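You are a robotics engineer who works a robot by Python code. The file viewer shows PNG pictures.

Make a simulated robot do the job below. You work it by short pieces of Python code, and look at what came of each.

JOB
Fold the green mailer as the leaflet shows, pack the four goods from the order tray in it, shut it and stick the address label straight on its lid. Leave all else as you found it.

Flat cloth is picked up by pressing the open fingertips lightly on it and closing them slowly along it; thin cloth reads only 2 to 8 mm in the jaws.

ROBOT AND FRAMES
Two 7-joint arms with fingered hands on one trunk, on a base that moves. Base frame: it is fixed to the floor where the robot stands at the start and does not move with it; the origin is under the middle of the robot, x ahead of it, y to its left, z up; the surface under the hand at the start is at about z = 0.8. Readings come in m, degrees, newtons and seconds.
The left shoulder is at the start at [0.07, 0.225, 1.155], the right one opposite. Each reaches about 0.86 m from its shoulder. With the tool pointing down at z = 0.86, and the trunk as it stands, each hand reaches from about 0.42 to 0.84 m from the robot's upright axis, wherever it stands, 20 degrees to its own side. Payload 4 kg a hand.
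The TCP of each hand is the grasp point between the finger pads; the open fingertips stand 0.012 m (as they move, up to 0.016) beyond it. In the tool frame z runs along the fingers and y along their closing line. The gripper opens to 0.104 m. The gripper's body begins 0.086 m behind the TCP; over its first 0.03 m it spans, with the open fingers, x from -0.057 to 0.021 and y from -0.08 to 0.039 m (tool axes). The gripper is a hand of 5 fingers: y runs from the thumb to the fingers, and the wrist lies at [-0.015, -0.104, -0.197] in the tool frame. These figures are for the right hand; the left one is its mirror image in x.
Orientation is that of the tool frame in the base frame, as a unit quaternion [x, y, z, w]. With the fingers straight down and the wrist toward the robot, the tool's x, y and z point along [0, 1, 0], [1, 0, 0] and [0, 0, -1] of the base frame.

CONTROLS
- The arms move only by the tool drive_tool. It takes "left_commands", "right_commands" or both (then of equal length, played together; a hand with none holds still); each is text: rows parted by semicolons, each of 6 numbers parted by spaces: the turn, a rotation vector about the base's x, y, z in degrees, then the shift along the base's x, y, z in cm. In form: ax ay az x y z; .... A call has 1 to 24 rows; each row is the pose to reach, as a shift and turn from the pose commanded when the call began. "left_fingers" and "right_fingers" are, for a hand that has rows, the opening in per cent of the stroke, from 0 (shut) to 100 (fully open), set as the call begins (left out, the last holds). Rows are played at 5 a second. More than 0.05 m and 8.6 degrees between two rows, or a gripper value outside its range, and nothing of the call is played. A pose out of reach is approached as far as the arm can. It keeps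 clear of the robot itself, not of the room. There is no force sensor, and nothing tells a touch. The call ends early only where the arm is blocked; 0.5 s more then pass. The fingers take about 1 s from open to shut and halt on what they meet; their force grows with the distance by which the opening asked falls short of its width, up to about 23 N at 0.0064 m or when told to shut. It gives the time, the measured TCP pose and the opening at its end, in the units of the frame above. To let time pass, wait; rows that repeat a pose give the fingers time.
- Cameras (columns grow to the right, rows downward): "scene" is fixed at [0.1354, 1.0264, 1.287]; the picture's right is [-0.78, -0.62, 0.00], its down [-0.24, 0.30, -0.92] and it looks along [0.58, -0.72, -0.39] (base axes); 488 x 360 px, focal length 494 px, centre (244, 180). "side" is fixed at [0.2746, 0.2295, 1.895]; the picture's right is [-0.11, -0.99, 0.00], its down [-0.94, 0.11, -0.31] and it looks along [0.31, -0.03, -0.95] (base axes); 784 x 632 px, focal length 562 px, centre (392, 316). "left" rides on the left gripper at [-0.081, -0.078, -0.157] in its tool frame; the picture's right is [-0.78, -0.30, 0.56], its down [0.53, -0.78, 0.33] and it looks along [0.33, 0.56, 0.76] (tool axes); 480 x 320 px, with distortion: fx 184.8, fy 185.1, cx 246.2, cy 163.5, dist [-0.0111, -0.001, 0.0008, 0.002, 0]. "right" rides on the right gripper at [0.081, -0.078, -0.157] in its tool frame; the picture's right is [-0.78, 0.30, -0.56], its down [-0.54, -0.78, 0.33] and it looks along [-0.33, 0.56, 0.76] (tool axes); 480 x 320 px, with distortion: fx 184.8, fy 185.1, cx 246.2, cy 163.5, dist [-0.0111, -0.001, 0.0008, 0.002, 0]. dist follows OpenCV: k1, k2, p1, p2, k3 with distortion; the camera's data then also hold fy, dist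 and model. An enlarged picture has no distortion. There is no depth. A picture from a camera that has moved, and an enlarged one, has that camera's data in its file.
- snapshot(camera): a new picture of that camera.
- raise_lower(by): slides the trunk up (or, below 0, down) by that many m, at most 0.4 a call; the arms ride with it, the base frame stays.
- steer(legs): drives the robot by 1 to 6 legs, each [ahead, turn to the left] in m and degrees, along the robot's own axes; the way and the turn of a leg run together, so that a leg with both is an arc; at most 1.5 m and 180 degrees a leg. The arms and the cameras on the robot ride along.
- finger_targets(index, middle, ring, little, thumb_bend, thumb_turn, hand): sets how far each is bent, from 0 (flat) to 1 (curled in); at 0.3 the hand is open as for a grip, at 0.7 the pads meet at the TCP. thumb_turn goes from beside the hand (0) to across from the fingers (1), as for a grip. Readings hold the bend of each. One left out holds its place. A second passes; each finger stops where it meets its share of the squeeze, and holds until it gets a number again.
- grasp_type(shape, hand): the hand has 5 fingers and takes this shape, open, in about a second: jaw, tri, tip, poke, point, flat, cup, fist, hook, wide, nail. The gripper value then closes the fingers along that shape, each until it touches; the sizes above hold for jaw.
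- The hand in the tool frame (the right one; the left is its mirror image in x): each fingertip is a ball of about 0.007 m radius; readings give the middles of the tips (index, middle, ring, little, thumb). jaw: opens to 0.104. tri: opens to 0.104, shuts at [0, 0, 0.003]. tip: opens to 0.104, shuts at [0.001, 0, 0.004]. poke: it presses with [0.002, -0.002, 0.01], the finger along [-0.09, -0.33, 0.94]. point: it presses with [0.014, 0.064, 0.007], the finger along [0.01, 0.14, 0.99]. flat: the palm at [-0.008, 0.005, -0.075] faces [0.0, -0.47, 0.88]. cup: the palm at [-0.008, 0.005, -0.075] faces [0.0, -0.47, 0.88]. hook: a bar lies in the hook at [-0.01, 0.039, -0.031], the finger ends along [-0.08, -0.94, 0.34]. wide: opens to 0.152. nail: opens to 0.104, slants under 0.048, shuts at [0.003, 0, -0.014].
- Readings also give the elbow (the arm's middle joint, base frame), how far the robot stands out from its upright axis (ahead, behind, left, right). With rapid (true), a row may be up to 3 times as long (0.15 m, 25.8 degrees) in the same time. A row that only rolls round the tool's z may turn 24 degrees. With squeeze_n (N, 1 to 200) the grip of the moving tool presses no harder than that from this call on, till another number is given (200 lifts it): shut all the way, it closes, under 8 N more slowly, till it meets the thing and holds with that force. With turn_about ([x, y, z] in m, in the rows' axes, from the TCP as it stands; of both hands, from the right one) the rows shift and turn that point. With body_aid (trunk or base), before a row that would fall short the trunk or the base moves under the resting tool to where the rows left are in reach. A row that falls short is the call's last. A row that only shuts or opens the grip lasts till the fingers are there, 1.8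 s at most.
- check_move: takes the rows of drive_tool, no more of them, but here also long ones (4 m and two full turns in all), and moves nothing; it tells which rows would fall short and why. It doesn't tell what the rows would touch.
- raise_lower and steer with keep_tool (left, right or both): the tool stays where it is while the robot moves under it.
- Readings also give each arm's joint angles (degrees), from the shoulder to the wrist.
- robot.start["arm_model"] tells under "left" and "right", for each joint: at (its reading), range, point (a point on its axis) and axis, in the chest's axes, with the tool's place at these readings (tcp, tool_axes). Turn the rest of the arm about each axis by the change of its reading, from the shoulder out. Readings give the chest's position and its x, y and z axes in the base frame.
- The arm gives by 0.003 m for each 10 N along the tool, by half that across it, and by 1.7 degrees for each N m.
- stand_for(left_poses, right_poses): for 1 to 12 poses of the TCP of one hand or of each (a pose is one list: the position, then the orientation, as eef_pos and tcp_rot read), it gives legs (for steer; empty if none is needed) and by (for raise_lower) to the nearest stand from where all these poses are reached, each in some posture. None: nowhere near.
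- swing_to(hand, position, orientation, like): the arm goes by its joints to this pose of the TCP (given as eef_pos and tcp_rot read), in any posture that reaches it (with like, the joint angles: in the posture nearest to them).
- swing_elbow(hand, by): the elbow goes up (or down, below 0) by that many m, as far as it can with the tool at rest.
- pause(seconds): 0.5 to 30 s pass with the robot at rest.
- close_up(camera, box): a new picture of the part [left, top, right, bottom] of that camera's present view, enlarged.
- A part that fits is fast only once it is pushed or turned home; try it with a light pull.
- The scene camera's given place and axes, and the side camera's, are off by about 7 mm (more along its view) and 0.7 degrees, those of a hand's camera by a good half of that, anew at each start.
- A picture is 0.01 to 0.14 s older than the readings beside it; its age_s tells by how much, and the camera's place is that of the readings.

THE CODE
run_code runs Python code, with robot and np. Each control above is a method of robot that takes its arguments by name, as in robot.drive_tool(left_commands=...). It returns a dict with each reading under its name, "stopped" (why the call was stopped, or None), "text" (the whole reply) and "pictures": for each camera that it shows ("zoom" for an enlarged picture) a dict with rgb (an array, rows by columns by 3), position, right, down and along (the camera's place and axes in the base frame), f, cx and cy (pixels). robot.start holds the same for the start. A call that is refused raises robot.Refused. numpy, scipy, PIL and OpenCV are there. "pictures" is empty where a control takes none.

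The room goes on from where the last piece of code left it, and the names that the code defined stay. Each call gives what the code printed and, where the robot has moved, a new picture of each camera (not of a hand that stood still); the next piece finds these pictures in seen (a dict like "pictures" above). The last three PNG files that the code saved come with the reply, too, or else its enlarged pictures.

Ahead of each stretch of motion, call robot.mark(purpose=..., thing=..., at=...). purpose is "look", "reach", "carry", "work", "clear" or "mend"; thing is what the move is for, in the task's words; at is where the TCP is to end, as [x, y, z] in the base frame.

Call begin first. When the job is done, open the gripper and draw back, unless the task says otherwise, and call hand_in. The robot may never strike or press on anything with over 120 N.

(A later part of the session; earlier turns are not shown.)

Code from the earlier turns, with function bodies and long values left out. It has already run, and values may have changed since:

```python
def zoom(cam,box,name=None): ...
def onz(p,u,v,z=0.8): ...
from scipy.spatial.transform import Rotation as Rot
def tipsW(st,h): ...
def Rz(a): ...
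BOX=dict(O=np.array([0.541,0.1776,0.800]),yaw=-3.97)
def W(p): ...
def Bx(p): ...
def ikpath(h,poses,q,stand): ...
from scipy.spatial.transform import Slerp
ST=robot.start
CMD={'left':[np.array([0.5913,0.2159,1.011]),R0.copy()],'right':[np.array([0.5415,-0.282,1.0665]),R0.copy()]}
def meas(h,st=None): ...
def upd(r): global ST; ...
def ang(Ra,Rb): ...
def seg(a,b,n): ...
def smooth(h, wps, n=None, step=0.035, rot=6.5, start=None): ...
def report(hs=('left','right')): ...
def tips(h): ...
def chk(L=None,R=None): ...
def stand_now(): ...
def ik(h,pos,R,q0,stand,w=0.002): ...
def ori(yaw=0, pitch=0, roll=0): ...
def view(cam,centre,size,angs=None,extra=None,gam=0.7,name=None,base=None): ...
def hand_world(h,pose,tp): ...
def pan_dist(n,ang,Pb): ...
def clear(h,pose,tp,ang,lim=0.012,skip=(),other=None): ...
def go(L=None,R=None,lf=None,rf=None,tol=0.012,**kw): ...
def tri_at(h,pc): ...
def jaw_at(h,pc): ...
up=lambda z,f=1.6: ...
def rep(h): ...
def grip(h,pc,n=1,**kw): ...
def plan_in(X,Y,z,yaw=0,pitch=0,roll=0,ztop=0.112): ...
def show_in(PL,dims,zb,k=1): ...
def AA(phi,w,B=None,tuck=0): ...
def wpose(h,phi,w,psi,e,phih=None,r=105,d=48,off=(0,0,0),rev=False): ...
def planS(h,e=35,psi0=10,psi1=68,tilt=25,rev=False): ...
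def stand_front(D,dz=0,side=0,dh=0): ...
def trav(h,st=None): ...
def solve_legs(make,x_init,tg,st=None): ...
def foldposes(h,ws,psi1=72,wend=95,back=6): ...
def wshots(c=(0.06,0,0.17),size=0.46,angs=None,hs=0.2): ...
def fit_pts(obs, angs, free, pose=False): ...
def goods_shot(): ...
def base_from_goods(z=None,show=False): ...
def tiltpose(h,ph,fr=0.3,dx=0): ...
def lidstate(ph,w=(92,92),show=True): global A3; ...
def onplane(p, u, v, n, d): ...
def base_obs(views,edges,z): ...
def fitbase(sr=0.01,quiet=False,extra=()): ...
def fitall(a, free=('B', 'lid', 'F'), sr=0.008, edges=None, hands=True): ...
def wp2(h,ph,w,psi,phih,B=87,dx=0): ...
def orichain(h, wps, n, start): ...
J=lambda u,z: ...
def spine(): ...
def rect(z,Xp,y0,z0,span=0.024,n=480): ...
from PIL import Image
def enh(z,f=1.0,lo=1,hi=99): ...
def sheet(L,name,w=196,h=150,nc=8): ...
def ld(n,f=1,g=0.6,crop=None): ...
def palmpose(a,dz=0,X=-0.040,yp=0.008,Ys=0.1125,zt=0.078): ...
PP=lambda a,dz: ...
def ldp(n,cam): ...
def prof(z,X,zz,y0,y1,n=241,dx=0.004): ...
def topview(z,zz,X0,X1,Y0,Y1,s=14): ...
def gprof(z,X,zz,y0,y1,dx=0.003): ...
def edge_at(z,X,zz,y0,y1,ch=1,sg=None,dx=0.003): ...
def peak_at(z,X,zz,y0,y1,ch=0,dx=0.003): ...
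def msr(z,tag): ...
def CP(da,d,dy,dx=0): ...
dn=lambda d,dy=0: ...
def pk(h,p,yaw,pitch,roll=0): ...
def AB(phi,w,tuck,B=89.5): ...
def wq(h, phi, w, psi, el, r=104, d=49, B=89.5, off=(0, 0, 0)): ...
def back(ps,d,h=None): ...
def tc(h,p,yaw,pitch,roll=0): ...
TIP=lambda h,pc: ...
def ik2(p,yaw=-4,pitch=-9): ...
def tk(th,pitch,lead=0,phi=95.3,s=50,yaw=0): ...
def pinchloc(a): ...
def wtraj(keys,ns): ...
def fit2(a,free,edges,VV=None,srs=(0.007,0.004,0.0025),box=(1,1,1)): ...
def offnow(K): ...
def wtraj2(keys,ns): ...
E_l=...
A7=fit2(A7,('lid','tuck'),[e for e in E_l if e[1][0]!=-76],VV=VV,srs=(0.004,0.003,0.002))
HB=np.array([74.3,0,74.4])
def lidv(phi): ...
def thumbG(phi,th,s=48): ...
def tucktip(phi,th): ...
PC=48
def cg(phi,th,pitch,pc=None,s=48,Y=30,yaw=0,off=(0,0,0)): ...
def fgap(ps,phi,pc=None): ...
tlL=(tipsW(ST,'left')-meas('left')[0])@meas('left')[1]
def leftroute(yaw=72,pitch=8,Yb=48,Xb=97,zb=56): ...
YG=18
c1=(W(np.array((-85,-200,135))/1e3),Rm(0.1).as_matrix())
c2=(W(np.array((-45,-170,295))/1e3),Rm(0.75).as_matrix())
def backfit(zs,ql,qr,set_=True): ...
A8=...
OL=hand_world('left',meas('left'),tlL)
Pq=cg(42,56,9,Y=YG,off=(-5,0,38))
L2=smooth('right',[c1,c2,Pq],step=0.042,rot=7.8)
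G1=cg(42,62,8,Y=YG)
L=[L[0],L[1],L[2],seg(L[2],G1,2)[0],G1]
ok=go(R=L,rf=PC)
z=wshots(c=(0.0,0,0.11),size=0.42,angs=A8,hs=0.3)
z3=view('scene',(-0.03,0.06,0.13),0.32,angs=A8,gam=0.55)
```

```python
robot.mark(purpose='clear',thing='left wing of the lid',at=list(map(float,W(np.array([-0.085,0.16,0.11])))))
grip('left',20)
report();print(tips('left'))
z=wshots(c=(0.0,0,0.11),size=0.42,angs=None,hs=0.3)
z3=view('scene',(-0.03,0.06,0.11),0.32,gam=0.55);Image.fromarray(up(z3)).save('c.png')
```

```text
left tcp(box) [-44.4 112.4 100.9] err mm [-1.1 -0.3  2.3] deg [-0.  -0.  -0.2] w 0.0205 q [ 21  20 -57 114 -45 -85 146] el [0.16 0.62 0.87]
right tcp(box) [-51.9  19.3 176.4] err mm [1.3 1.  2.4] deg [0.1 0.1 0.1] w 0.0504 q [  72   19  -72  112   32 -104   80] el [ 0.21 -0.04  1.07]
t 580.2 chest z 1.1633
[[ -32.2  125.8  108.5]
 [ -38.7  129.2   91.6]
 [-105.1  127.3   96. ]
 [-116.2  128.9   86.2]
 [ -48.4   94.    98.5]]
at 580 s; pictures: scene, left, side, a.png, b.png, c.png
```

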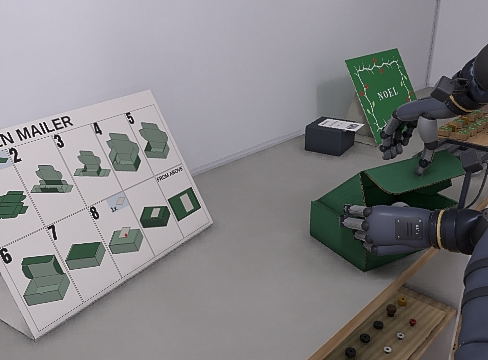

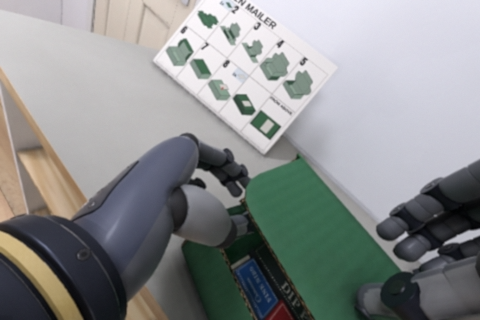

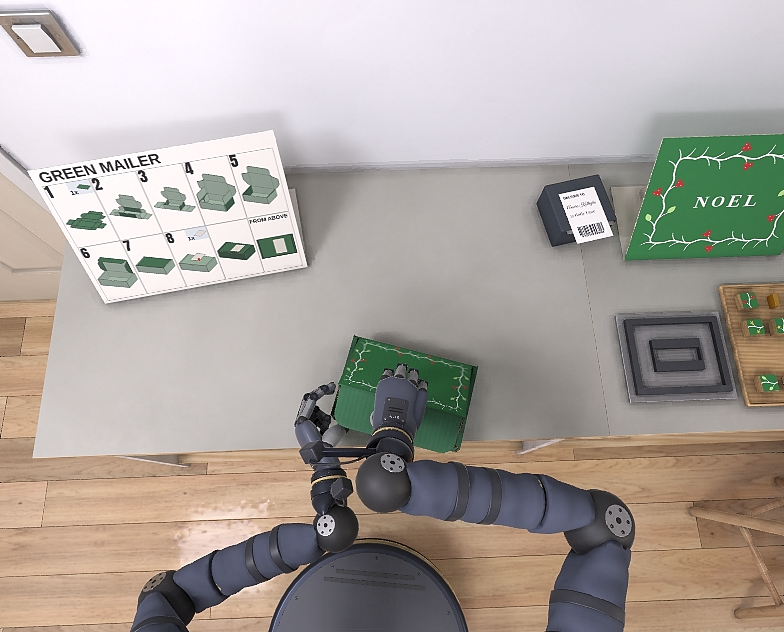

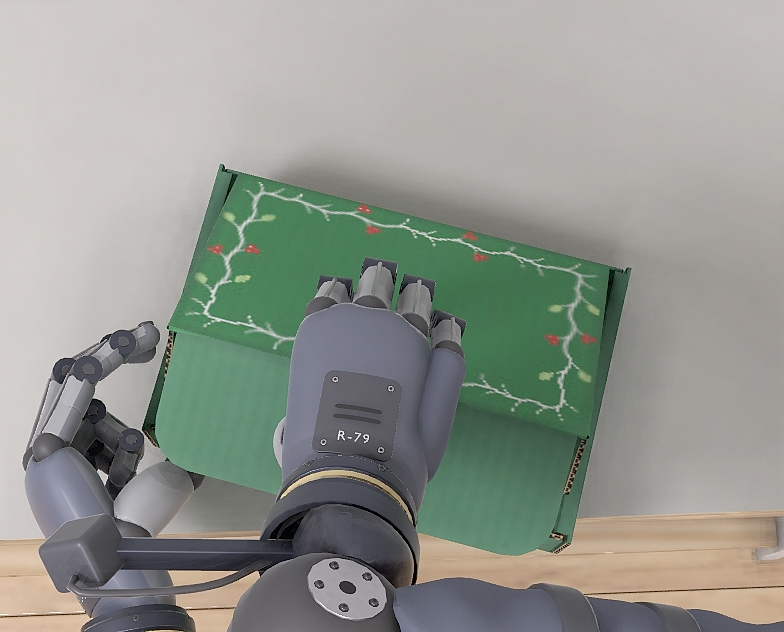

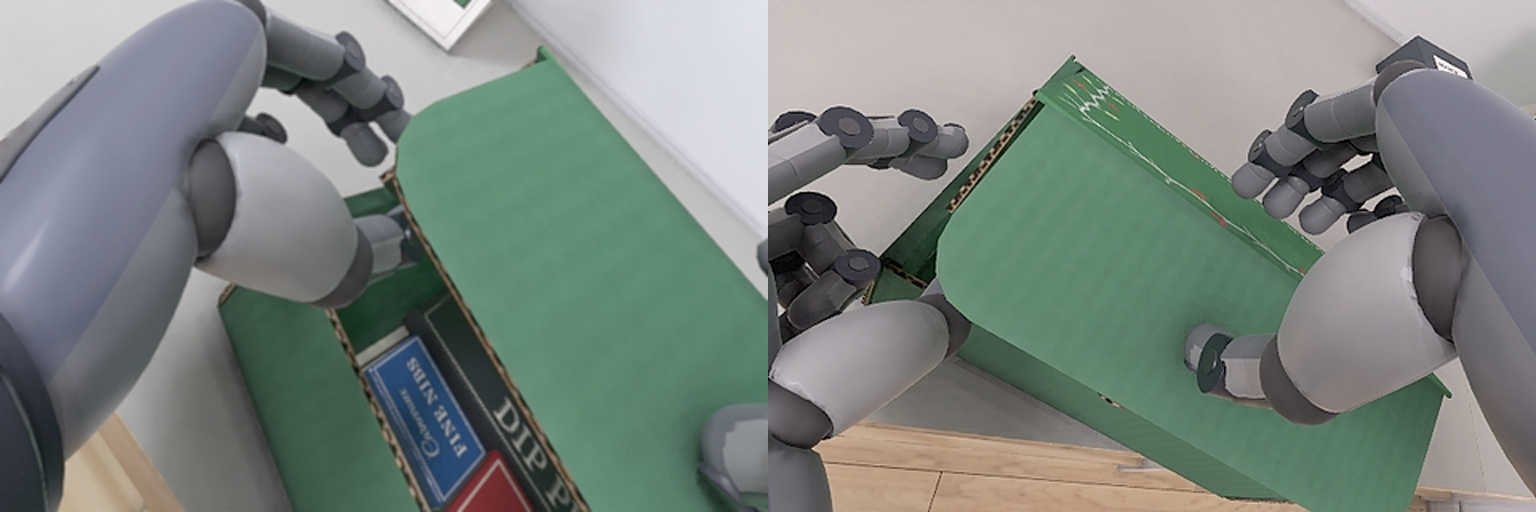

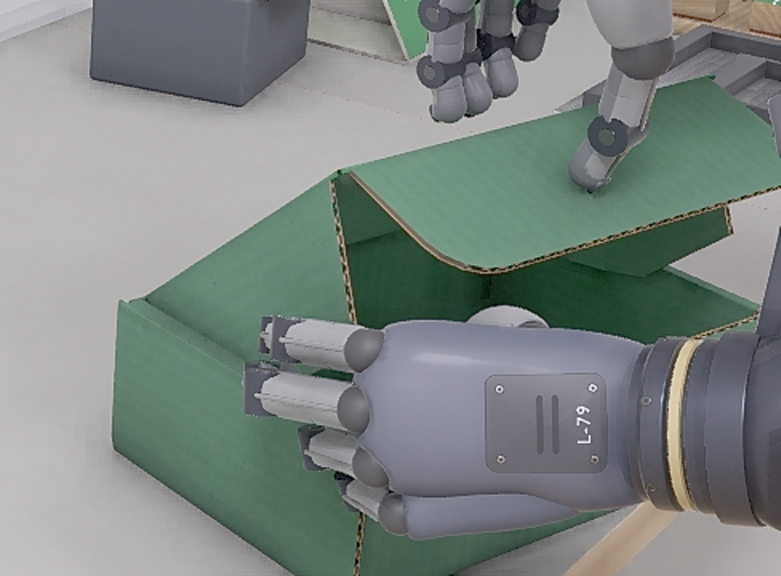

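```python
backfit(z[0],(221,164),(631,269));BOX['O']=BOX['O']+Rz(BOX['yaw'])@[0.002,0,0]
A8.update(lid=47,tuck=56)
VV=[('side',zoom('side',[315,325,490,466])),('scene',zoom('scene',[290,130,480,270])),('left',zoom('left',[180,140,450,320])),('right',zoom('right',[100,120,400,320]))]
A9=fit2(A8,('lid','tuck'),[e for e in E_l if e[1][0]!=-76],VV=VV,srs=(0.004,0.003,0.002),box=(1,0,0))
report();print(tips('right'),tips('left'))
z=wshots(c=(0.0,0,0.11),size=0.36,angs=A9,hs=0.3)
z3=view('scene',(-0.03,0.06,0.11),0.32,angs=A9,gam=0.55);Image.fromarray(up(z3)).save('c.png')
ph=87-A9['lid'];G=tips('right')[4];l,n=lidv(ph);t,nt=lidv(ph-A9['tuck']);C=HB+149.5*l
print('thumb s,n',(G-C)@t,(G-C)@nt,'fingers r,n',(tips('right')[:4]-HB)@l,(tips('right')[:4]-HB)@n)
```

```text
yaw -21.10 len 0.2388 [0.4587 0.1907 0.8005]
box [0.4609 0.19   0.8005] -21.1 [14, 19, 16, 12] med 0.32 {'lid': 45.7, 'tuck': 61.3} phi 41.3
left tcp(box) [-45.5 110.7 100.9] err mm [-1.1 -0.3  2.3] deg [-0.  -0.  -0.2] w 0.0205 q [ 21  20 -57 114 -45 -85 146] el [0.16 0.62 0.87]
right tcp(box) [-44.4  17.4 176.4] err mm [1.3 1.  2.4] deg [0.1 0.1 0.1] w 0.0504 q [  72   19  -72  112   32 -104   80] el [ 0.21 -0.04  1.07]
t 580.2 chest z 1.1633
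[[-12.1  26.8 176.7]
 [-10.9   9.8 177.2]
 [ -9.8  -7.8 180.9]
 [ -8.  -21.2 192.3]
 [-76.4  14.4 169.4]] [[ -34.6  125.2  108.5]
 [ -41.4  128.1   91.6]
 [-107.4  120.    96. ]
 [-118.5  120.6   86.2]
 [ -47.8   92.1   98.5]]
thumb s,n 37.343795838251836 9.647035217175905 fingers r,n [132.429  131.8575 133.4734 139.646 ] [19.8197 20.9873 24.4929 34.2448]
at 580 s; pictures: a.png, b.png, c.png
```

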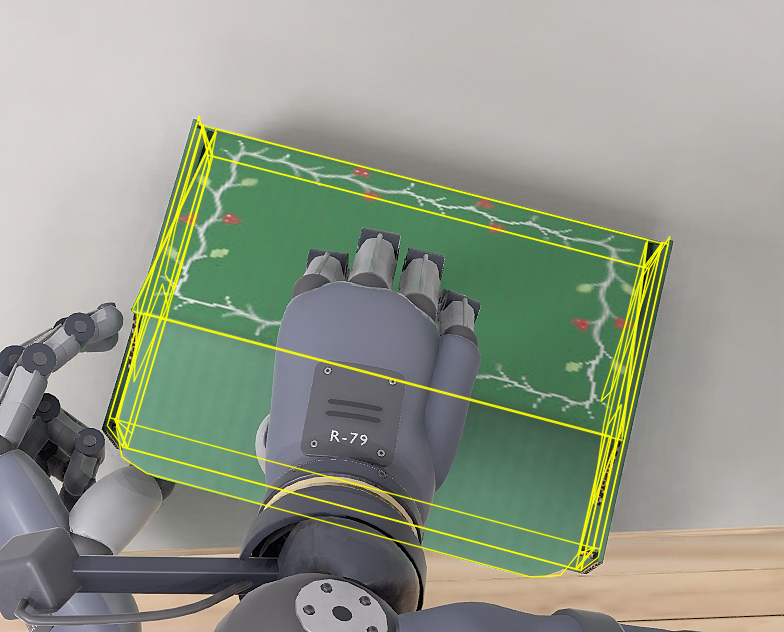

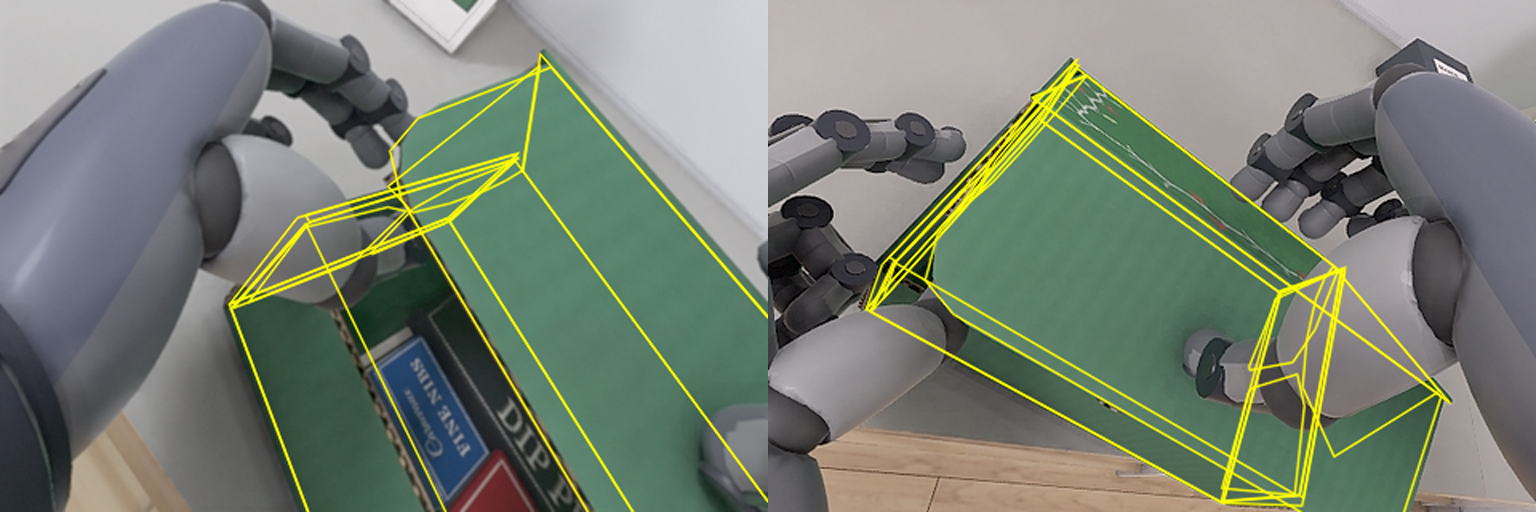

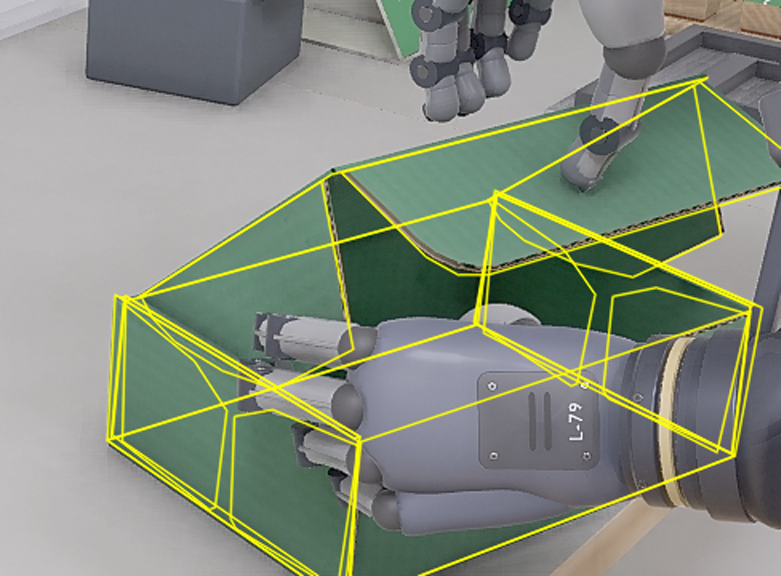

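```python
def leftroute(yaw=68,pitch=8,Yb=45,Xb=93,zb=55):
    p0L=Bx(CMD['left'][0])*1e3;R0L=CMD['left'][1]
    La=[(W((p0L+d)/1e3),R0L) for d in ([-24,2,3],[-40,26,6],[-38,62,10])]
    BS=tc('left',(Xb,Yb,zb),yaw,pitch);BSa=tc('left',(Xb+14,Yb+8,zb+40),yaw,pitch)
    Rmid=ori(-5,25,0)
    ws=[(W(np.array([-60,270,125])/1e3),Slerp([0,1],Rot.from_matrix([R0L,Rmid]))(0.55).as_matrix()),(W(np.array([90,260,135])/1e3),ori(-20,12,0)),(W(np.array([135,100,130])/1e3),BS[1]),BSa]
    Lb=smooth('left',ws,start=La[-1],step=0.045,rot=8.0)
    return La,Lb,BS
La,Lb,BS=leftroute()
tlR=(tipsW(ST,'right')-meas('right')[0])@meas('right')[1];ORr=hand_world('right',meas('right'),tlR)
for ps in La+Lb: print((Bx(ps[0])*1e3).round(0),clear('left',ps,tri_at('left',20),A9,lim=0.02,other=ORr))
a=dict(A9);a.update(B=90,lid=48.7)
print('shut',clear('left',BS,tri_at('left',0),a,lim=0.02,other=ORr))
LL=La+Lb+[BS];print(len(LL),max(ang(a_[1],b_[1]) for a_,b_ in zip(LL[:-1],LL[1:])),max(np.linalg.norm(a_[0]-b_[0]) for a_,b_ in zip(LL[:-1],LL[1:])))
for x in ikpath('left',LL[::3]+[BS],np.array(ST['left_joint angles']),stand_now()): print(x)
for k in [(41,76,14),(36,100,27),(30,107,34),(23,105,40)]:
    print(k,clear('left',BS,tri_at('left',0),a,lim=0.0,other=hand_world('right',cg(*k,Y=YG),jaw_at('right',PC))))
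```

```text
[-69. 113. 102.] wL/t4:10 wL/t0:11 sL/t1:12 oL/t1:12 iL/t1:16 wL/t1:18 eFL/t1:18
[-85. 137. 105.] sL/t4:18 oL/t4:20
[-83. 173. 109.] 
[-80. 183. 110.] 
[-76. 193. 112.] 
[-70. 201. 114.] 
[-63. 209. 116.] 
[-55. 216. 117.] 
[-45. 222. 119.] 
[-34. 227. 121.] 
[-20. 229. 123.] 
[ -6. 229. 124.] 
[  9. 227. 125.] 
[ 25. 222. 126.] 
[ 41. 213. 127.] 
[ 56. 203. 127.] 
[ 69. 190. 127.] 
[ 82. 175. 126.] 
[ 92. 159. 124.] 
[101. 142. 122.] 
[108. 124. 119.] 
[112. 103. 115.] 
[114.  80. 108.] 
[107.  53.  95.] 
shut B/f4:-3 B/t4:-3 lid/f4:-3 B/t0:-0 lid/t4:1 B/f0:1 lid/f0:3
25 9.011153981787873 0.043127717305695576
(array([  1.,   6., -38., 118., -56., -67., 130.]), np.float64(0.0), array([0.04, 0.56, 0.83]), 26)
(array([ -5.,  11., -25., 126., -44., -58., 117.]), np.float64(0.0), array([0.02, 0.6 , 0.84]), 18)
(array([ -1.,  20., -19., 126., -25., -53.,  97.]), np.float64(0.0), array([0.05, 0.65, 0.85]), 18)
(array([  9.,  34., -20., 121.,  -0., -48.,  77.]), np.float64(0.0), array([0.11, 0.71, 0.89]), 23)
(array([ 30.,  46., -34., 108.,  30., -40.,  50.]), np.float64(0.0), array([0.19, 0.74, 0.97]), 36)
(array([ 48.,  39., -43.,  89.,  65., -45.,   3.]), np.float64(0.0), array([0.25, 0.7 , 1.  ]), 55)
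(array([ 61.,  27., -48.,  67.,  81., -57., -30.]), np.float64(0.0), array([0.31, 0.63, 1.03]), 50)
(array([ 71.,  13., -53.,  44.,  90., -66., -53.]), np.float64(0.0), array([0.33, 0.54, 1.07]), 36)
(array([ 68.,   7., -58.,  40.,  92., -64., -60.]), np.float64(0.0), array([0.32, 0.51, 1.05]), 30)
(array([ 68.,   7., -58.,  40.,  92., -64., -60.]), np.float64(0.0), array([0.32, 0.51, 1.05]), 30)
(41, 76, 14) B/f4:-3 B/t4:-3 lid/f4:-3 B/t0:-0
(36, 100, 27) B/f4:-3 B/t4:-3 lid/f4:-3 B/t0:-0
(30, 107, 34) B/f4:-3 B/t4:-3 lid/f4:-3 B/t0:-0
(23, 105, 40) B/f4:-3 B/t4:-3 lid/f4:-3 B/t0:-0
at 580 s; pictures: none, as the robot has not moved
```

```python
def leftroute(yaw=66,pitch=10,Yb=45,Xb=115,zb=55):
    p0L=Bx(CMD['left'][0])*1e3;R0L=CMD['left'][1]
    La=[(W((p0L+d)/1e3),R0L) for d in ([-24,2,3],[-40,26,6],[-38,62,10])]
    BS=tc('left',(Xb,Yb,zb),yaw,pitch)
    Rmid=ori(-5,25,0)
    ws=[(W(np.array([-60,270,125])/1e3),Slerp([0,1],Rot.from_matrix([R0L,Rmid]))(0.55).as_matrix()),(W(np.array([90,260,135])/1e3),ori(-20,12,0)),(W(np.array([140,110,120])/1e3),BS[1]),(W(np.array([Xb+8,Yb+8,zb+35])/1e3),BS[1]),BS]
    Lb=smooth('left',ws,start=La[-1],n=21,step=0.045,rot=8.0)
    return La,Lb,BS
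La,Lb,BS=leftroute();LL=La+Lb
print(len(LL),max(ang(a_[1],b_[1]) for a_,b_ in zip(LL[:-1],LL[1:])),max(np.linalg.norm(a_[0]-b_[0]) for a_,b_ in zip(LL[:-1],LL[1:])))
for ps in Lb: print((Bx(ps[0])*1e3).round(0),clear('left',ps,tri_at('left',20),A9,lim=0.025,other=ORr))
chk(L=LL)
```

```text
24 8.993916771803725 0.0362767142944341
[-80. 183. 110.] 
[-75. 193. 112.] 
[-70. 201. 114.] 
[-63. 209. 115.] 
[-55. 216. 117.] 
[-44. 221. 119.] 
[-33. 225. 120.] 
[-19. 227. 122.] 
[ -5. 227. 123.] 
[ 11. 224. 123.] 
[ 27. 218. 124.] 
[ 43. 209. 123.] 
[ 58. 198. 122.] 
[ 73. 185. 120.] 
[ 86. 169. 118.] 
[ 97. 152. 114.] 
[107. 133. 110.] 
[114. 112. 104.] 
[120.  89.  95.] 
[120.  62.  79.] B/f4:24 B/t4:24 lid/f4:24 lid/t4:24
[115.  45.  55.] B/f4:15 B/t4:16 lid/f4:16 lid/cam:18 lid/thenar:19 B/thenar:20 tuck/cam:21
every row is in reach
left fingertips at the last pose, as now bent (base frame): [[0.576, 0.173, 0.856], [0.593, 0.174, 0.856], [0.608, 0.208, 0.912], [0.62, 0.212, 0.918], [0.583, 0.209, 0.85]]
at 580 s; pictures: scene, side
```

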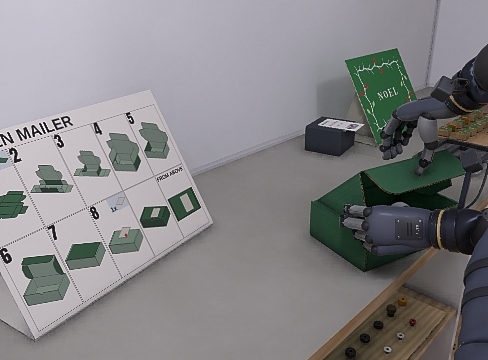

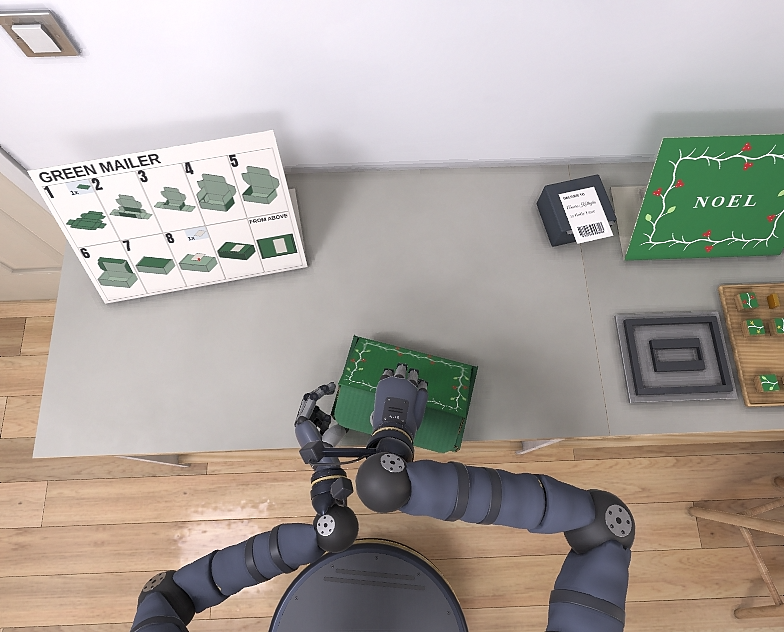

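```python
def cl2(h,ps,tl,a,tag):
    P,r,t=hand_world(h,ps,tl);Pb=Bx(P);t=np.array(t);o={}
    for n in ('lid','tuck','B','wL'):
        d=pan_dist(n,a,Pb)-r
        for g in tag: o[g]=min(o.get(g,9),d[t==g].min())
    return {g:round(v*1e3) for g,v in o.items()}
a=dict(A9);a.update(B=90,lid=48.7)
for yaw,pitch,roll,Xb,zb in [(66,10,0,96,55),(80,4,0,97,55),(80,0,0,97,58),(75,3,10,94,58),(75,3,-10,94,58),(85,0,-8,95,58),(85,0,8,95,58)]:
    ps=tc('left',(Xb,45,zb),yaw,pitch,roll);ps2=tc('left',(Xb+20,45,zb),yaw,pitch,roll)
    q=ik('left',ps2[0],ps2[1],np.array([68,7,-58,40,92,-64,-60.]),stand_now())
    print(yaw,pitch,roll,cl2('left',ps,tri_at('left',0),a,['cam','thenar','f4','t4','t0','f0']),q[0].round(0),round(q[1],4),(Bx(ps[0]+ps[1]@[-0.081,-0.078,-0.157])*1e3).round(0))
```

```text
66 10 0 {'cam': 7, 'thenar': 8, 'f4': -2, 't4': -1, 't0': 3, 'f0': 5} [ 70.   1. -54.  27.  93. -63. -68.] 0.0001 [-20. 107. 196.]
80 4 0 {'cam': 30, 'thenar': 16, 'f4': 4, 't4': 4, 't0': 2, 'f0': 2} [ 77.  -8. -57.   7.  95. -71. -85.] 0.0168 [  2. 118. 206.]
80 0 0 {'cam': 36, 'thenar': 20, 'f4': 4, 't4': 4, 't0': 2, 'f0': 2} [ 79.  -9. -61.   7.  95. -71. -83.] 0.0173 [  4. 108. 215.]
75 3 10 {'cam': 54, 'thenar': 20, 'f4': 2, 't4': 2, 't0': -1, 'f0': 2} [ 78.  -7. -58.   7.  97. -73. -76.] 0.0302 [ 21. 115. 222.]
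75 3 -10 {'cam': 4, 'thenar': 9, 'f4': -3, 't4': -3, 't0': -1, 'f0': -2} [ 71.   4. -62.  36.  89. -62. -69.] 0.0 [-31. 100. 194.]
85 0 -8 {'cam': 17, 'thenar': 14, 'f4': 1, 't4': 1, 't0': -2, 'f0': -4} [ 78.  -9. -57.   8.  91. -71. -91.] 0.0039 [-13. 114. 202.]
85 0 8 {'cam': 63, 'thenar': 24, 'f4': 5, 't4': 5, 't0': -1, 'f0': 0} [ 79.  -8. -66.   7. 101. -76. -83.] 0.0402 [ 30. 118. 225.]
at 580 s; pictures: none, as the robot has not moved
```

```python
for yaw,pitch,roll,Xb,Yb,zb in [(70,5,0,96,75,55),(70,5,0,96,85,55),(74,4,0,96,75,55),(76,6,2,96,80,55),(70,2,2,96,80,55)]:
    ps=tc('left',(Xb,Yb,zb),yaw,pitch,roll);ps2=tc('left',(Xb+18,Yb,zb),yaw,pitch,roll)
    q=ik('left',ps2[0],ps2[1],np.array([68,7,-58,40,92,-64,-60.]),stand_now())
    print(yaw,pitch,roll,Yb,cl2('left',ps,tri_at('left',0),a,['cam','thenar','f4','t4','t0','f0']),q[0].round(0),round(q[1],4),(Bx(ps[0]+ps[1]@[-0.081,-0.078,-0.157])*1e3).round(0))
```

```text
70 5 0 75 {'cam': 29, 'thenar': 12, 'f4': 0, 't4': 0, 't0': 3, 'f0': 4} [ 76.  -4. -49.  10.  88. -70. -79.] 0.0011 [-11. 133. 205.]
70 5 0 85 {'cam': 36, 'thenar': 12, 'f4': 0, 't4': 0, 't0': 3, 'f0': 4} [ 76.  -3. -49.  10.  88. -71. -80.] 0.0014 [-11. 143. 205.]
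74 4 0 75 {'cam': 35, 'thenar': 13, 'f4': 1, 't4': 1, 't0': 2, 'f0': 3} [ 77.  -5. -51.   8.  90. -71. -82.] 0.0069 [ -6. 138. 206.]
76 6 2 80 {'cam': 48, 'thenar': 14, 'f4': 2, 't4': 2, 't0': 1, 'f0': 2} [ 77.  -4. -51.   7.  93. -73. -85.] 0.0139 [ -0. 153. 206.]
70 2 2 80 {'cam': 37, 'thenar': 14, 'f4': 1, 't4': 1, 't0': 2, 'f0': 4} [ 77.  -5. -56.   8.  93. -71. -77.] 0.0068 [ -3. 133. 212.]
at 580 s; pictures: none, as the robot has not moved
```

```python
for yaw,pitch,roll,Xb,Yb,zb,gap in [(60,5,0,99,85,58,0),(60,5,0,99,85,58,12),(55,5,0,100,90,58,12),(55,8,3,98,85,58,12),(50,8,4,98,88,58,15),(62,8,0,98,80,58,8)]:
    ps=tc('left',(Xb,Yb,zb),yaw,pitch,roll);ps2=tc('left',(Xb+gap,Yb,zb),yaw,pitch,roll)
    q=ik('left',ps2[0],ps2[1],np.array([68,7,-58,40,92,-64,-60.]),stand_now())
    print(yaw,pitch,roll,Yb,gap,cl2('left',ps,tri_at('left',0),a,['cam','thenar','f4','t4','t0','f0']),q[0].round(0),round(q[1],4),(Bx(ps[0]+ps[1]@[-0.081,-0.078,-0.157])*1e3).round(0))
```

```text
60 5 0 85 0 {'cam': 24, 'thenar': 13, 'f4': 1, 't4': 1, 't0': 7, 'f0': 10} [ 68.  11. -59.  44.  88. -62. -51.] 0.0 [-17. 124. 208.]
60 5 0 85 12 {'cam': 24, 'thenar': 13, 'f4': 1, 't4': 1, 't0': 7, 'f0': 10} [ 70.   8. -59.  37.  89. -62. -55.] 0.0 [-17. 124. 208.]
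55 5 0 90 12 {'cam': 21, 'thenar': 13, 'f4': 1, 't4': 1, 't0': 9, 'f0': 13} [ 68.  11. -60.  43.  86. -59. -47.] 0.0 [-19. 118. 208.]
55 8 3 85 12 {'cam': 23, 'thenar': 11, 'f4': 0, 't4': 0, 't0': 7, 'f0': 11} [ 67.  10. -56.  41.  89. -60. -50.] 0.0 [-19. 125. 207.]
50 8 4 88 15 {'cam': 22, 'thenar': 10, 'f4': -1, 't4': -1, 't0': 8, 'f0': 12} [ 67.  11. -57.  43.  87. -58. -43.] 0.0 [-20. 120. 208.]
62 8 0 80 8 {'cam': 22, 'thenar': 11, 'f4': 0, 't4': 0, 't0': 6, 'f0': 8} [ 68.   9. -57.  40.  90. -62. -58.] 0.0 [-20. 129. 203.]
at 580 s; pictures: none, as the robot has not moved
```

```python
La,Lb,BS=leftroute(yaw=58,pitch=6,Yb=82,Xb=112,zb=57)
def leftroute2(BS,Xb,Yb,zb):
    R0L=CMD['left'][1];Rmid=ori(-5,25,0)
    ws=[(W(np.array([-60,270,125])/1e3),Slerp([0,1],Rot.from_matrix([R0L,Rmid]))(0.55).as_matrix()),(W(np.array([80,260,130])/1e3),ori(-15,12,0)),(W(np.array([135,140,110])/1e3),BS[1]),(W(np.array([Xb+8,Yb+8,zb+25])/1e3),BS[1]),BS]
    return smooth('left',ws,start=La[-1],n=21,step=0.045,rot=8.0)
Lb=leftroute2(BS,112,82,57);LL=La+Lb
print(max(ang(a_[1],b_[1]) for a_,b_ in zip(LL[:-1],LL[1:])))
bad=[clear('left',ps,tri_at('left',10),A9,lim=0.02,other=ORr) for ps in Lb];print(bad)
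robot.mark(purpose='clear',thing='left wing of the lid',at=list(map(float,La[-1][0])))
ok=go(L=La)
robot.mark(purpose='reach',thing='back wall of the mailer',at=list(map(float,BS[0])))
if ok: ok=go(L=Lb,lf=0)
report();print(tips('left'))
z=wshots(c=(0.0,0,0.11),size=0.42,angs=A9,hs=0.3)
z3=view('scene',(-0.03,0.06,0.11),0.36,angs=A9,gam=0.55);Image.fromarray(up(z3)).save('c.png')
```

```text
8.616328692717312
['', '', '', '', '', '', '', '', '', '', '', '', '', '', '', '', '', '', '', '', 'B/f4:12 lid/f4:13 B/t4:13 lid/t4:16 oL/f4:16 iL/f4:16 wL/f4:17']
left tcp(box) [109.8  83.4  57.3] err mm [-1.5  2.1  0.3] deg [-0.1  0.3  0.1] w 0.0 q [ 78  13 -88  41 117 -50 -54] el [0.34 0.54 1.09]
right tcp(box) [-44.   17.5 176.4] err mm [1.7 1.  2.4] deg [ 0.2  0.  -0. ] w 0.0494 q [  73   19  -72  112   33 -104   80] el [ 0.21 -0.04  1.07]
t 586.1 chest z 1.1569
[[105.   76.7  54.2]
 [119.   87.8  55. ]
 [125.1 106.5 122.5]
 [134.1 114.8 127.5]
 [110.2  84.   56.1]]
at 586 s; pictures: scene, left, side, a.png, b.png, c.png
```

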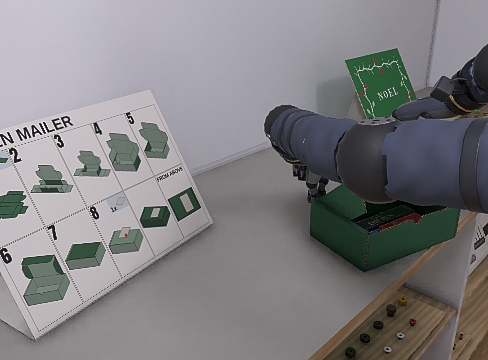

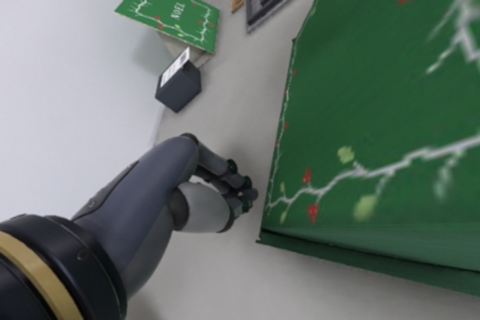

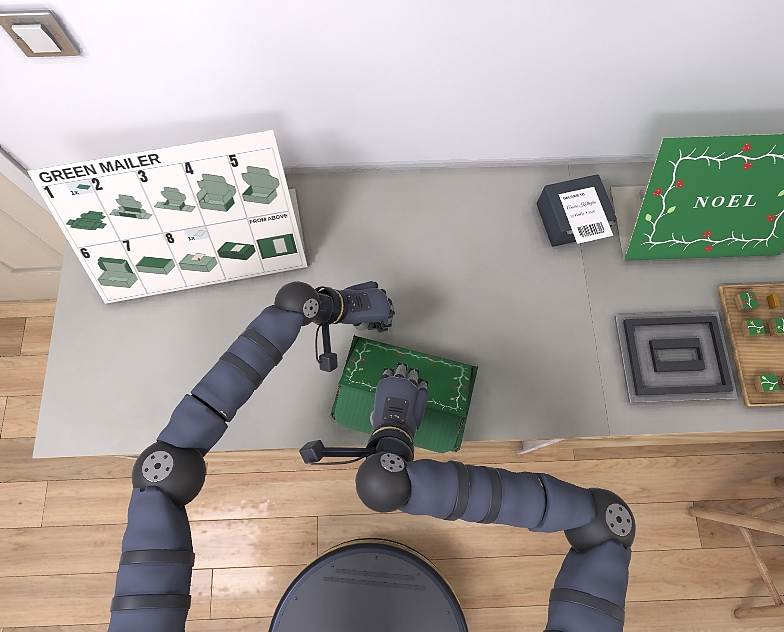

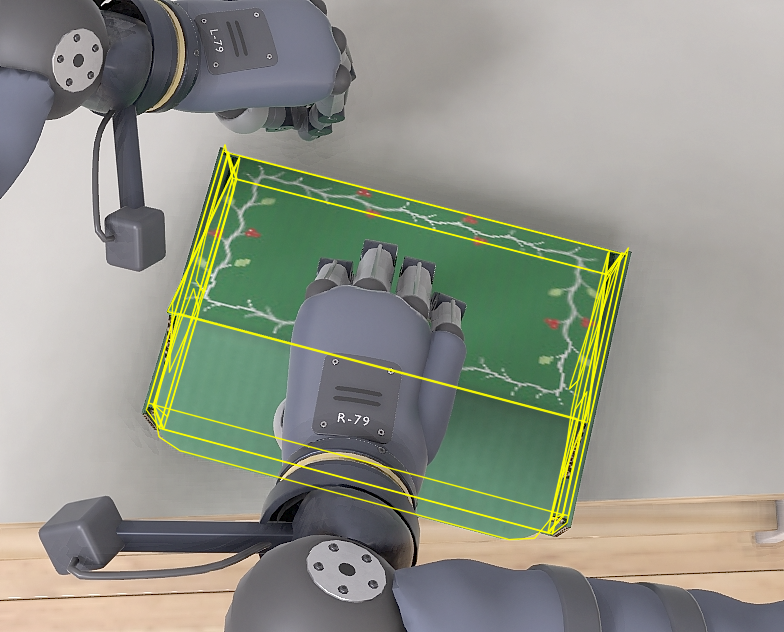

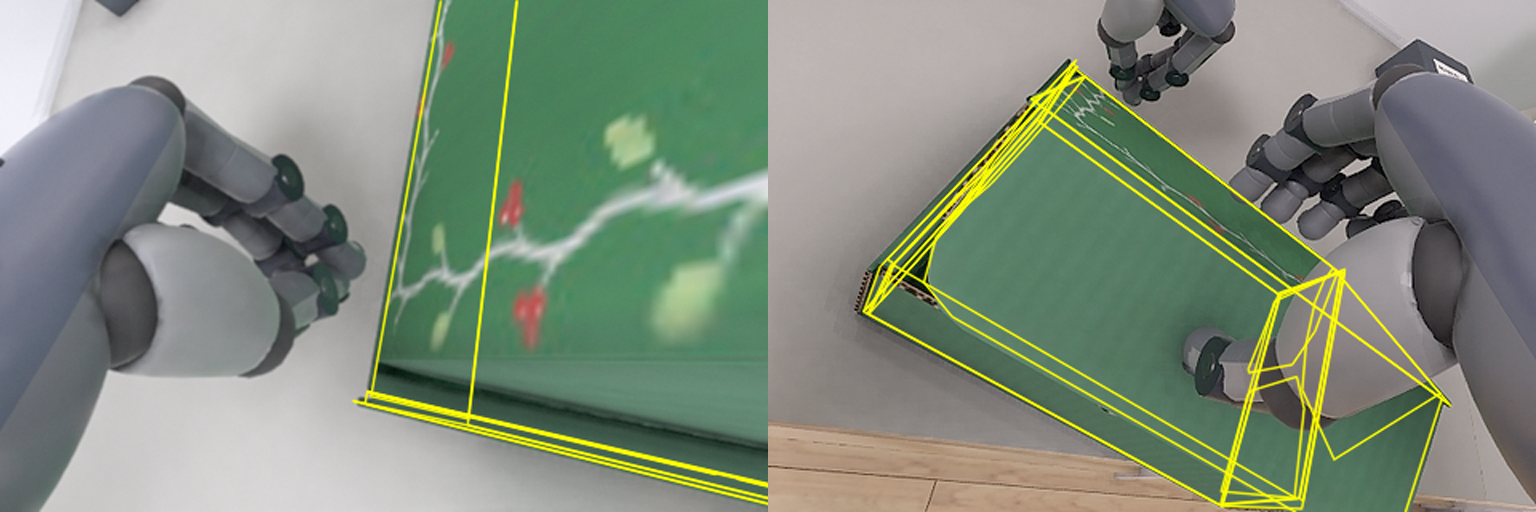

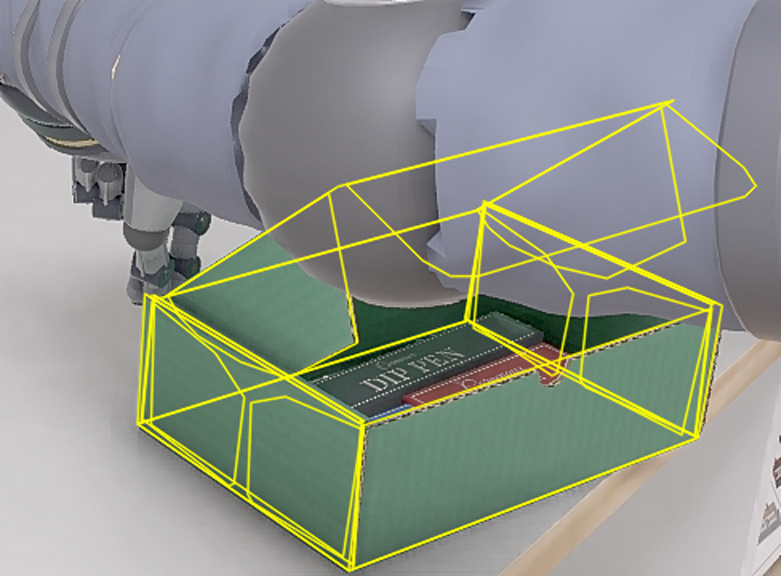

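```python
from scipy.optimize import brentq
YG=36
def cgp(phi,th,gap=1.0,s=48,off=(0,0,0)):
    pt=brentq(lambda p:fgap(cg(phi,th,p,s=s,Y=YG),phi)[1][:2].mean()-gap,-20,70,xtol=0.05)
    return cg(phi,th,pt,s=s,Y=YG,off=off),pt
keys=[(41.3,57,9,47,(0,0,0)),(41,63,3,48,(1,0,-2)),(41,66,2,48,(9,0,-2)),(40.5,69,1,48,(17,0,-2)),(40,77,1,48,(19,0,-2)),(39,85,1,48,(20,0,-2)),(38,92,1,48,(21,0,-2)),(36.5,98,1,48,(21,0,-2)),(35,103,1,48,(21,0,-2))]
L=[]
for phi,th,gap,s,off in keys:
    ps,pt=cgp(phi,th,gap,s,off);L.append(ps);print(phi,th,round(pt,1),(Bx(ps[0])*1e3).round(0))
print(ang(CMD['right'][1],L[0][1]),(Bx(CMD['right'][0])*1e3).round(0))
L=[seg(CMD['right'],L[0],2)[0]]+L
chk(R=L)
```

```text
41.3 57 14.9 [-55.  36. 180.]
41 63 12.5 [-54.  36. 171.]
41 66 13.3 [-46.  36. 169.]
40.5 69 14.4 [-38.  36. 166.]
40 77 20.1 [-35.  36. 161.]
39 85 25.4 [-33.  36. 155.]
38 92 29.1 [-31.  36. 149.]
36.5 98 31.8 [-29.  36. 143.]
35 103 33.4 [-28.  36. 137.]
8.71226407590758 [-45.  16. 174.]
every row is in reach
right fingertips at the last pose, as now bent (base frame): [[0.476, 0.229, 0.954], [0.47, 0.213, 0.954], [0.463, 0.198, 0.958], [0.453, 0.187, 0.969], [0.424, 0.243, 0.919]]
at 586 s; pictures: scene, side
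```

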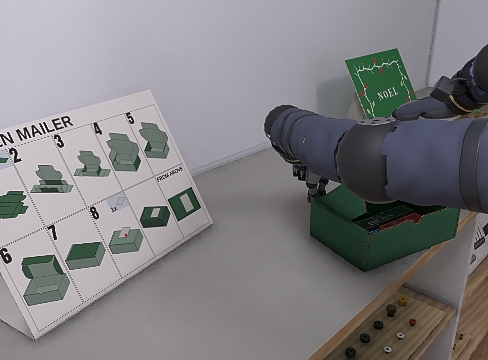

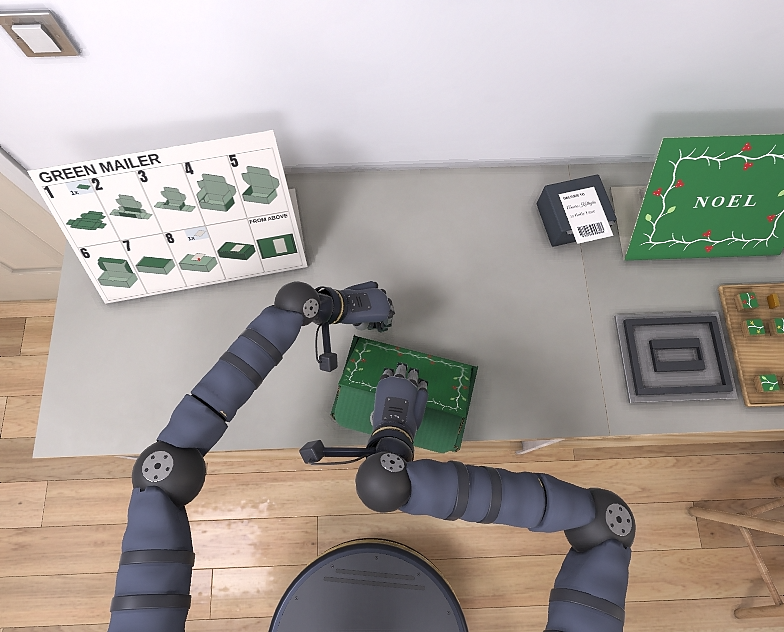

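```python
L[0]=(L[0][0]+[0,0,0.003],L[0][1]);L[1]=(L[1][0]+[0,0,0.001],L[1][1])
robot.mark(purpose='work',thing='tuck flap of the lid',at=list(map(float,L[-1][0])))
ok=go(R=L[:7],tol=0.016)
report();print(tips('right'),tips('left'))
O9=BOX['O'].copy();BOX['O']=O9+Rz(BOX['yaw'])@[0.017,0,0]
A10=dict(A9);A10.update(lid=48,tuck=82)
z=wshots(c=(0.0,0,0.11),size=0.42,angs=A10,hs=0.3)
z3=view('scene',(-0.03,0.06,0.09),0.36,angs=A10,gam=0.55);Image.fromarray(up(z3)).save('c.png')
```

```text
left tcp(box) [110.4  83.3  58. ] err mm [-1.   1.8  1. ] deg [-0.2  0.2  0.2] w 0.0 q [ 78  13 -88  41 117 -50 -54] el [0.33 0.54 1.09]
right tcp(box) [-34.1  36.1 157.2] err mm [-0.6  0.4  2.2] deg [ 0.1  0.1 -0.1] w 0.0504 q [  72   14  -85  111   11 -107   91] el [ 0.22 -0.02  1.06]
t 588.1 chest z 1.1604
[[ -2.7  42.4 167.4]
 [ -3.3  25.4 167.8]
 [ -4.9   7.8 171.1]
 [ -7.9  -5.7 182.2]
 [-64.1  36.4 139.6]] [[105.6  76.6  54.9]
 [119.5  87.7  55.8]
 [125.5 106.5 123.2]
 [134.4 114.8 128.3]
 [110.7  83.9  56.8]]
at 588 s; pictures: scene, right, side, a.png, b.png, c.png
```

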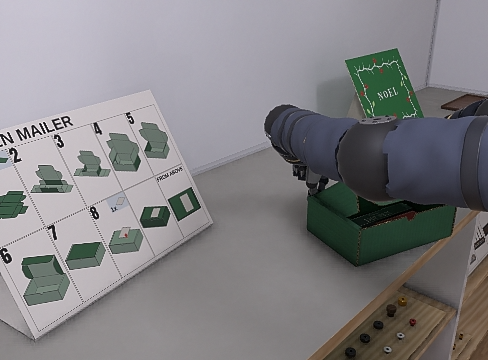

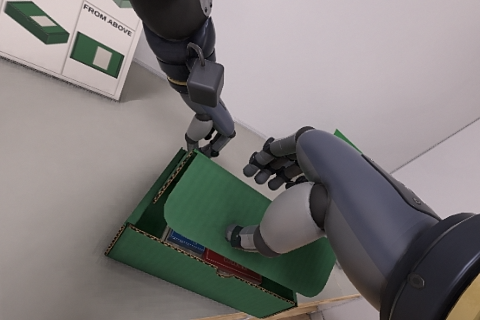

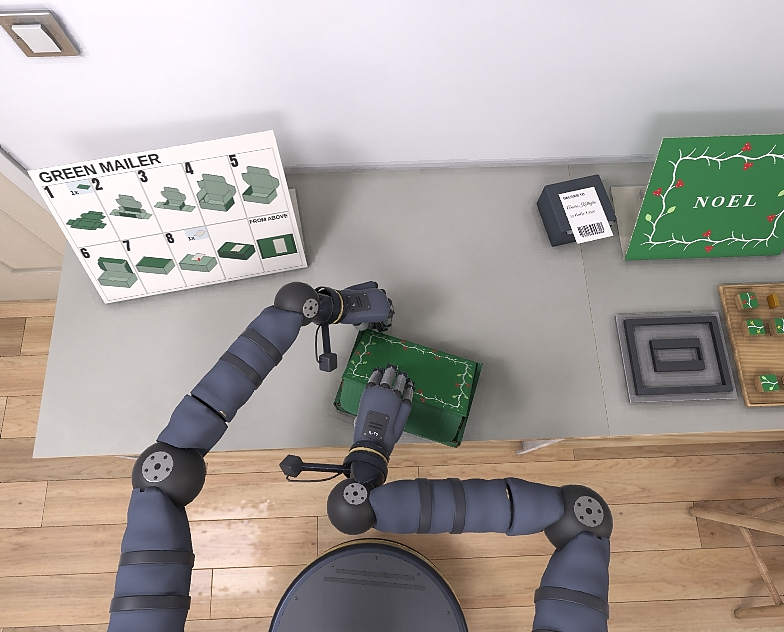

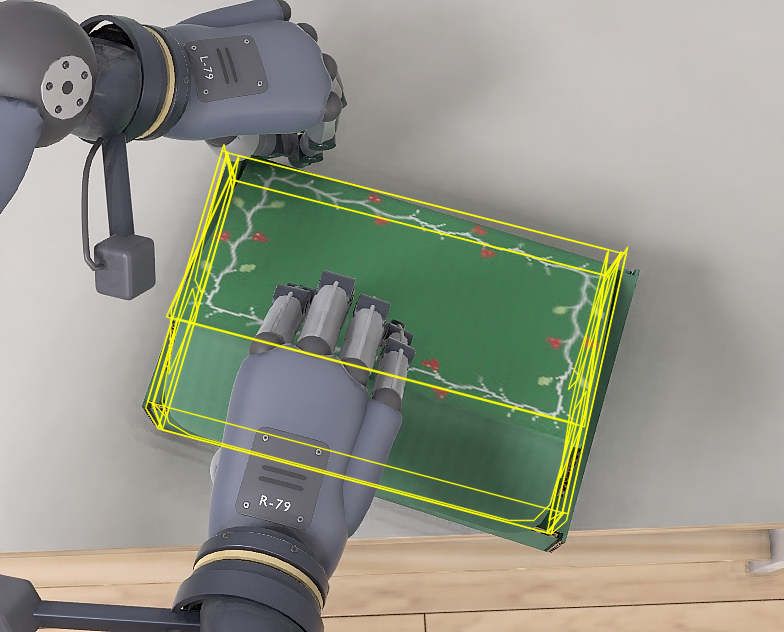

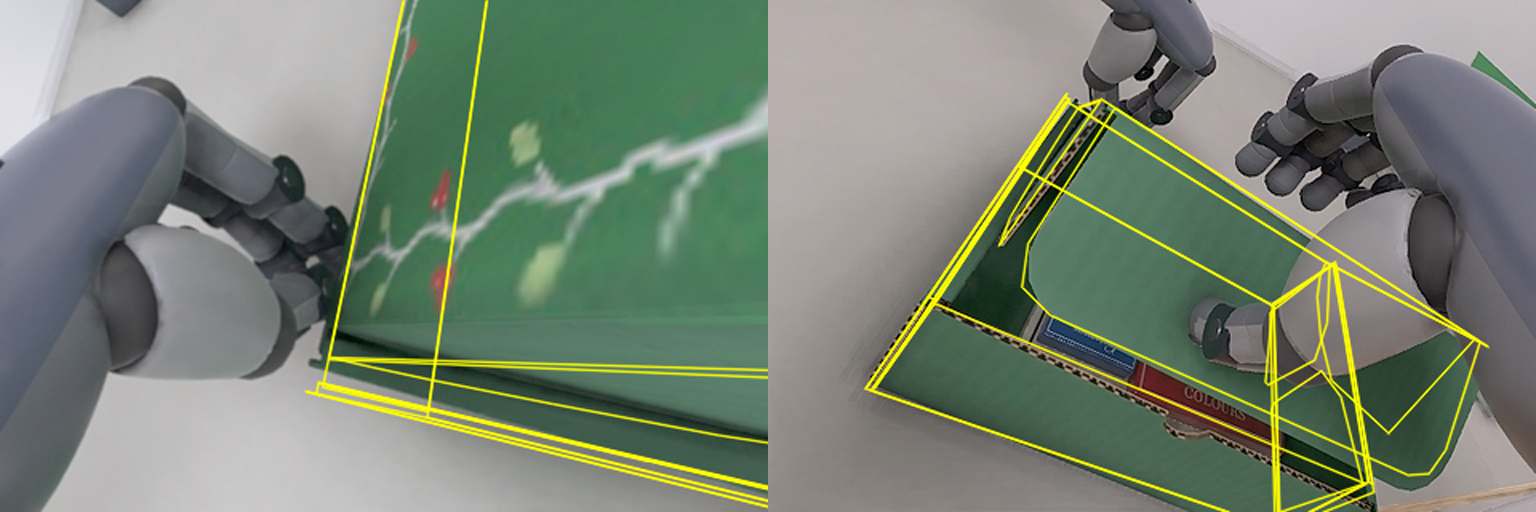

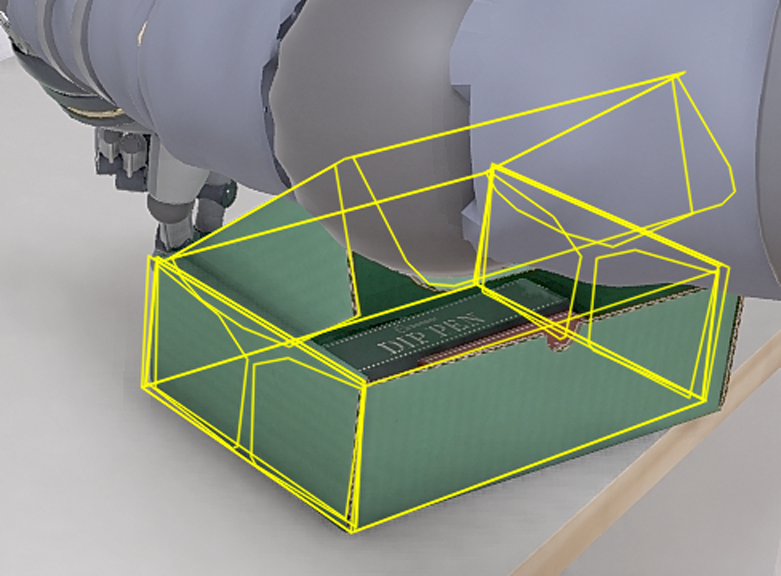

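```python
BOX['yaw']-=2.3;BOX['O']=BOX['O']+Rz(BOX['yaw'])@[-0.004,-0.003,0]
def VVs(): return [('side',zoom('side',[315,325,495,470])),('scene',zoom('scene',[295,170,470,299])),('right',zoom('right',[90,130,350,303]))]
E_f=[('tuck',(366,-80),(366,80)),('F',(-149.5,-112),(-149.5,-15)),('F',(-149.5,15),(-149.5,112)),('tuck',(303,102.5),(345,102.5)),('tuck',(303,-102.5),(345,-102.5)),('F',(-82,115.4),(-147,115.4)),('F',(-82,-115.4),(-147,-115.4))]
A10=fit2(A10,('lid','tuck'),E_f,VV=VVs(),srs=(0.005,0.003,0.002))
def thumbrep(a):
    ph=180-a['B']-a['lid'];G=tips('right')[4];l,n=lidv(ph);t,nt=lidv(ph-a['tuck']);C=HB+149.5*l
    print('phi %.1f th %.1f thumb s,n,Y %.1f %.1f %.1f'%(ph,a['tuck'],(G-C)@t,(G-C)@nt,G[1]),'fingers r,n',((tips('right')[:4]-HB)@l).round(0),((tips('right')[:4]-HB)@n).round(1),'tip',tucktip(ph,a['tuck']).round(1))
thumbrep(A10);print(tips('left')[[0,4]])
z=wshots(c=(0.0,0,0.11),size=0.36,angs=A10,hs=0.3)
z3=view('scene',(-0.03,0.06,0.09),0.36,angs=A10,gam=0.55);Image.fromarray(up(z3)).save('c.png')
```

```text
box [0.472  0.1822 0.8005] -23.91 [26, 35, 45] med 0.34 {'lid': 48.1, 'tuck': 82.8} phi 38.9
phi 38.9 th 82.8 thumb s,n,Y 46.6 5.0 35.9 fingers r,n [130. 130. 133. 142.] [14.3 14.8 16.9 24.1] tip [-92.4   0.  124. ]
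[[88.4 84.3 54.9]
 [93.2 91.8 56.8]]
at 588 s; pictures: a.png, b.png, c.png
```

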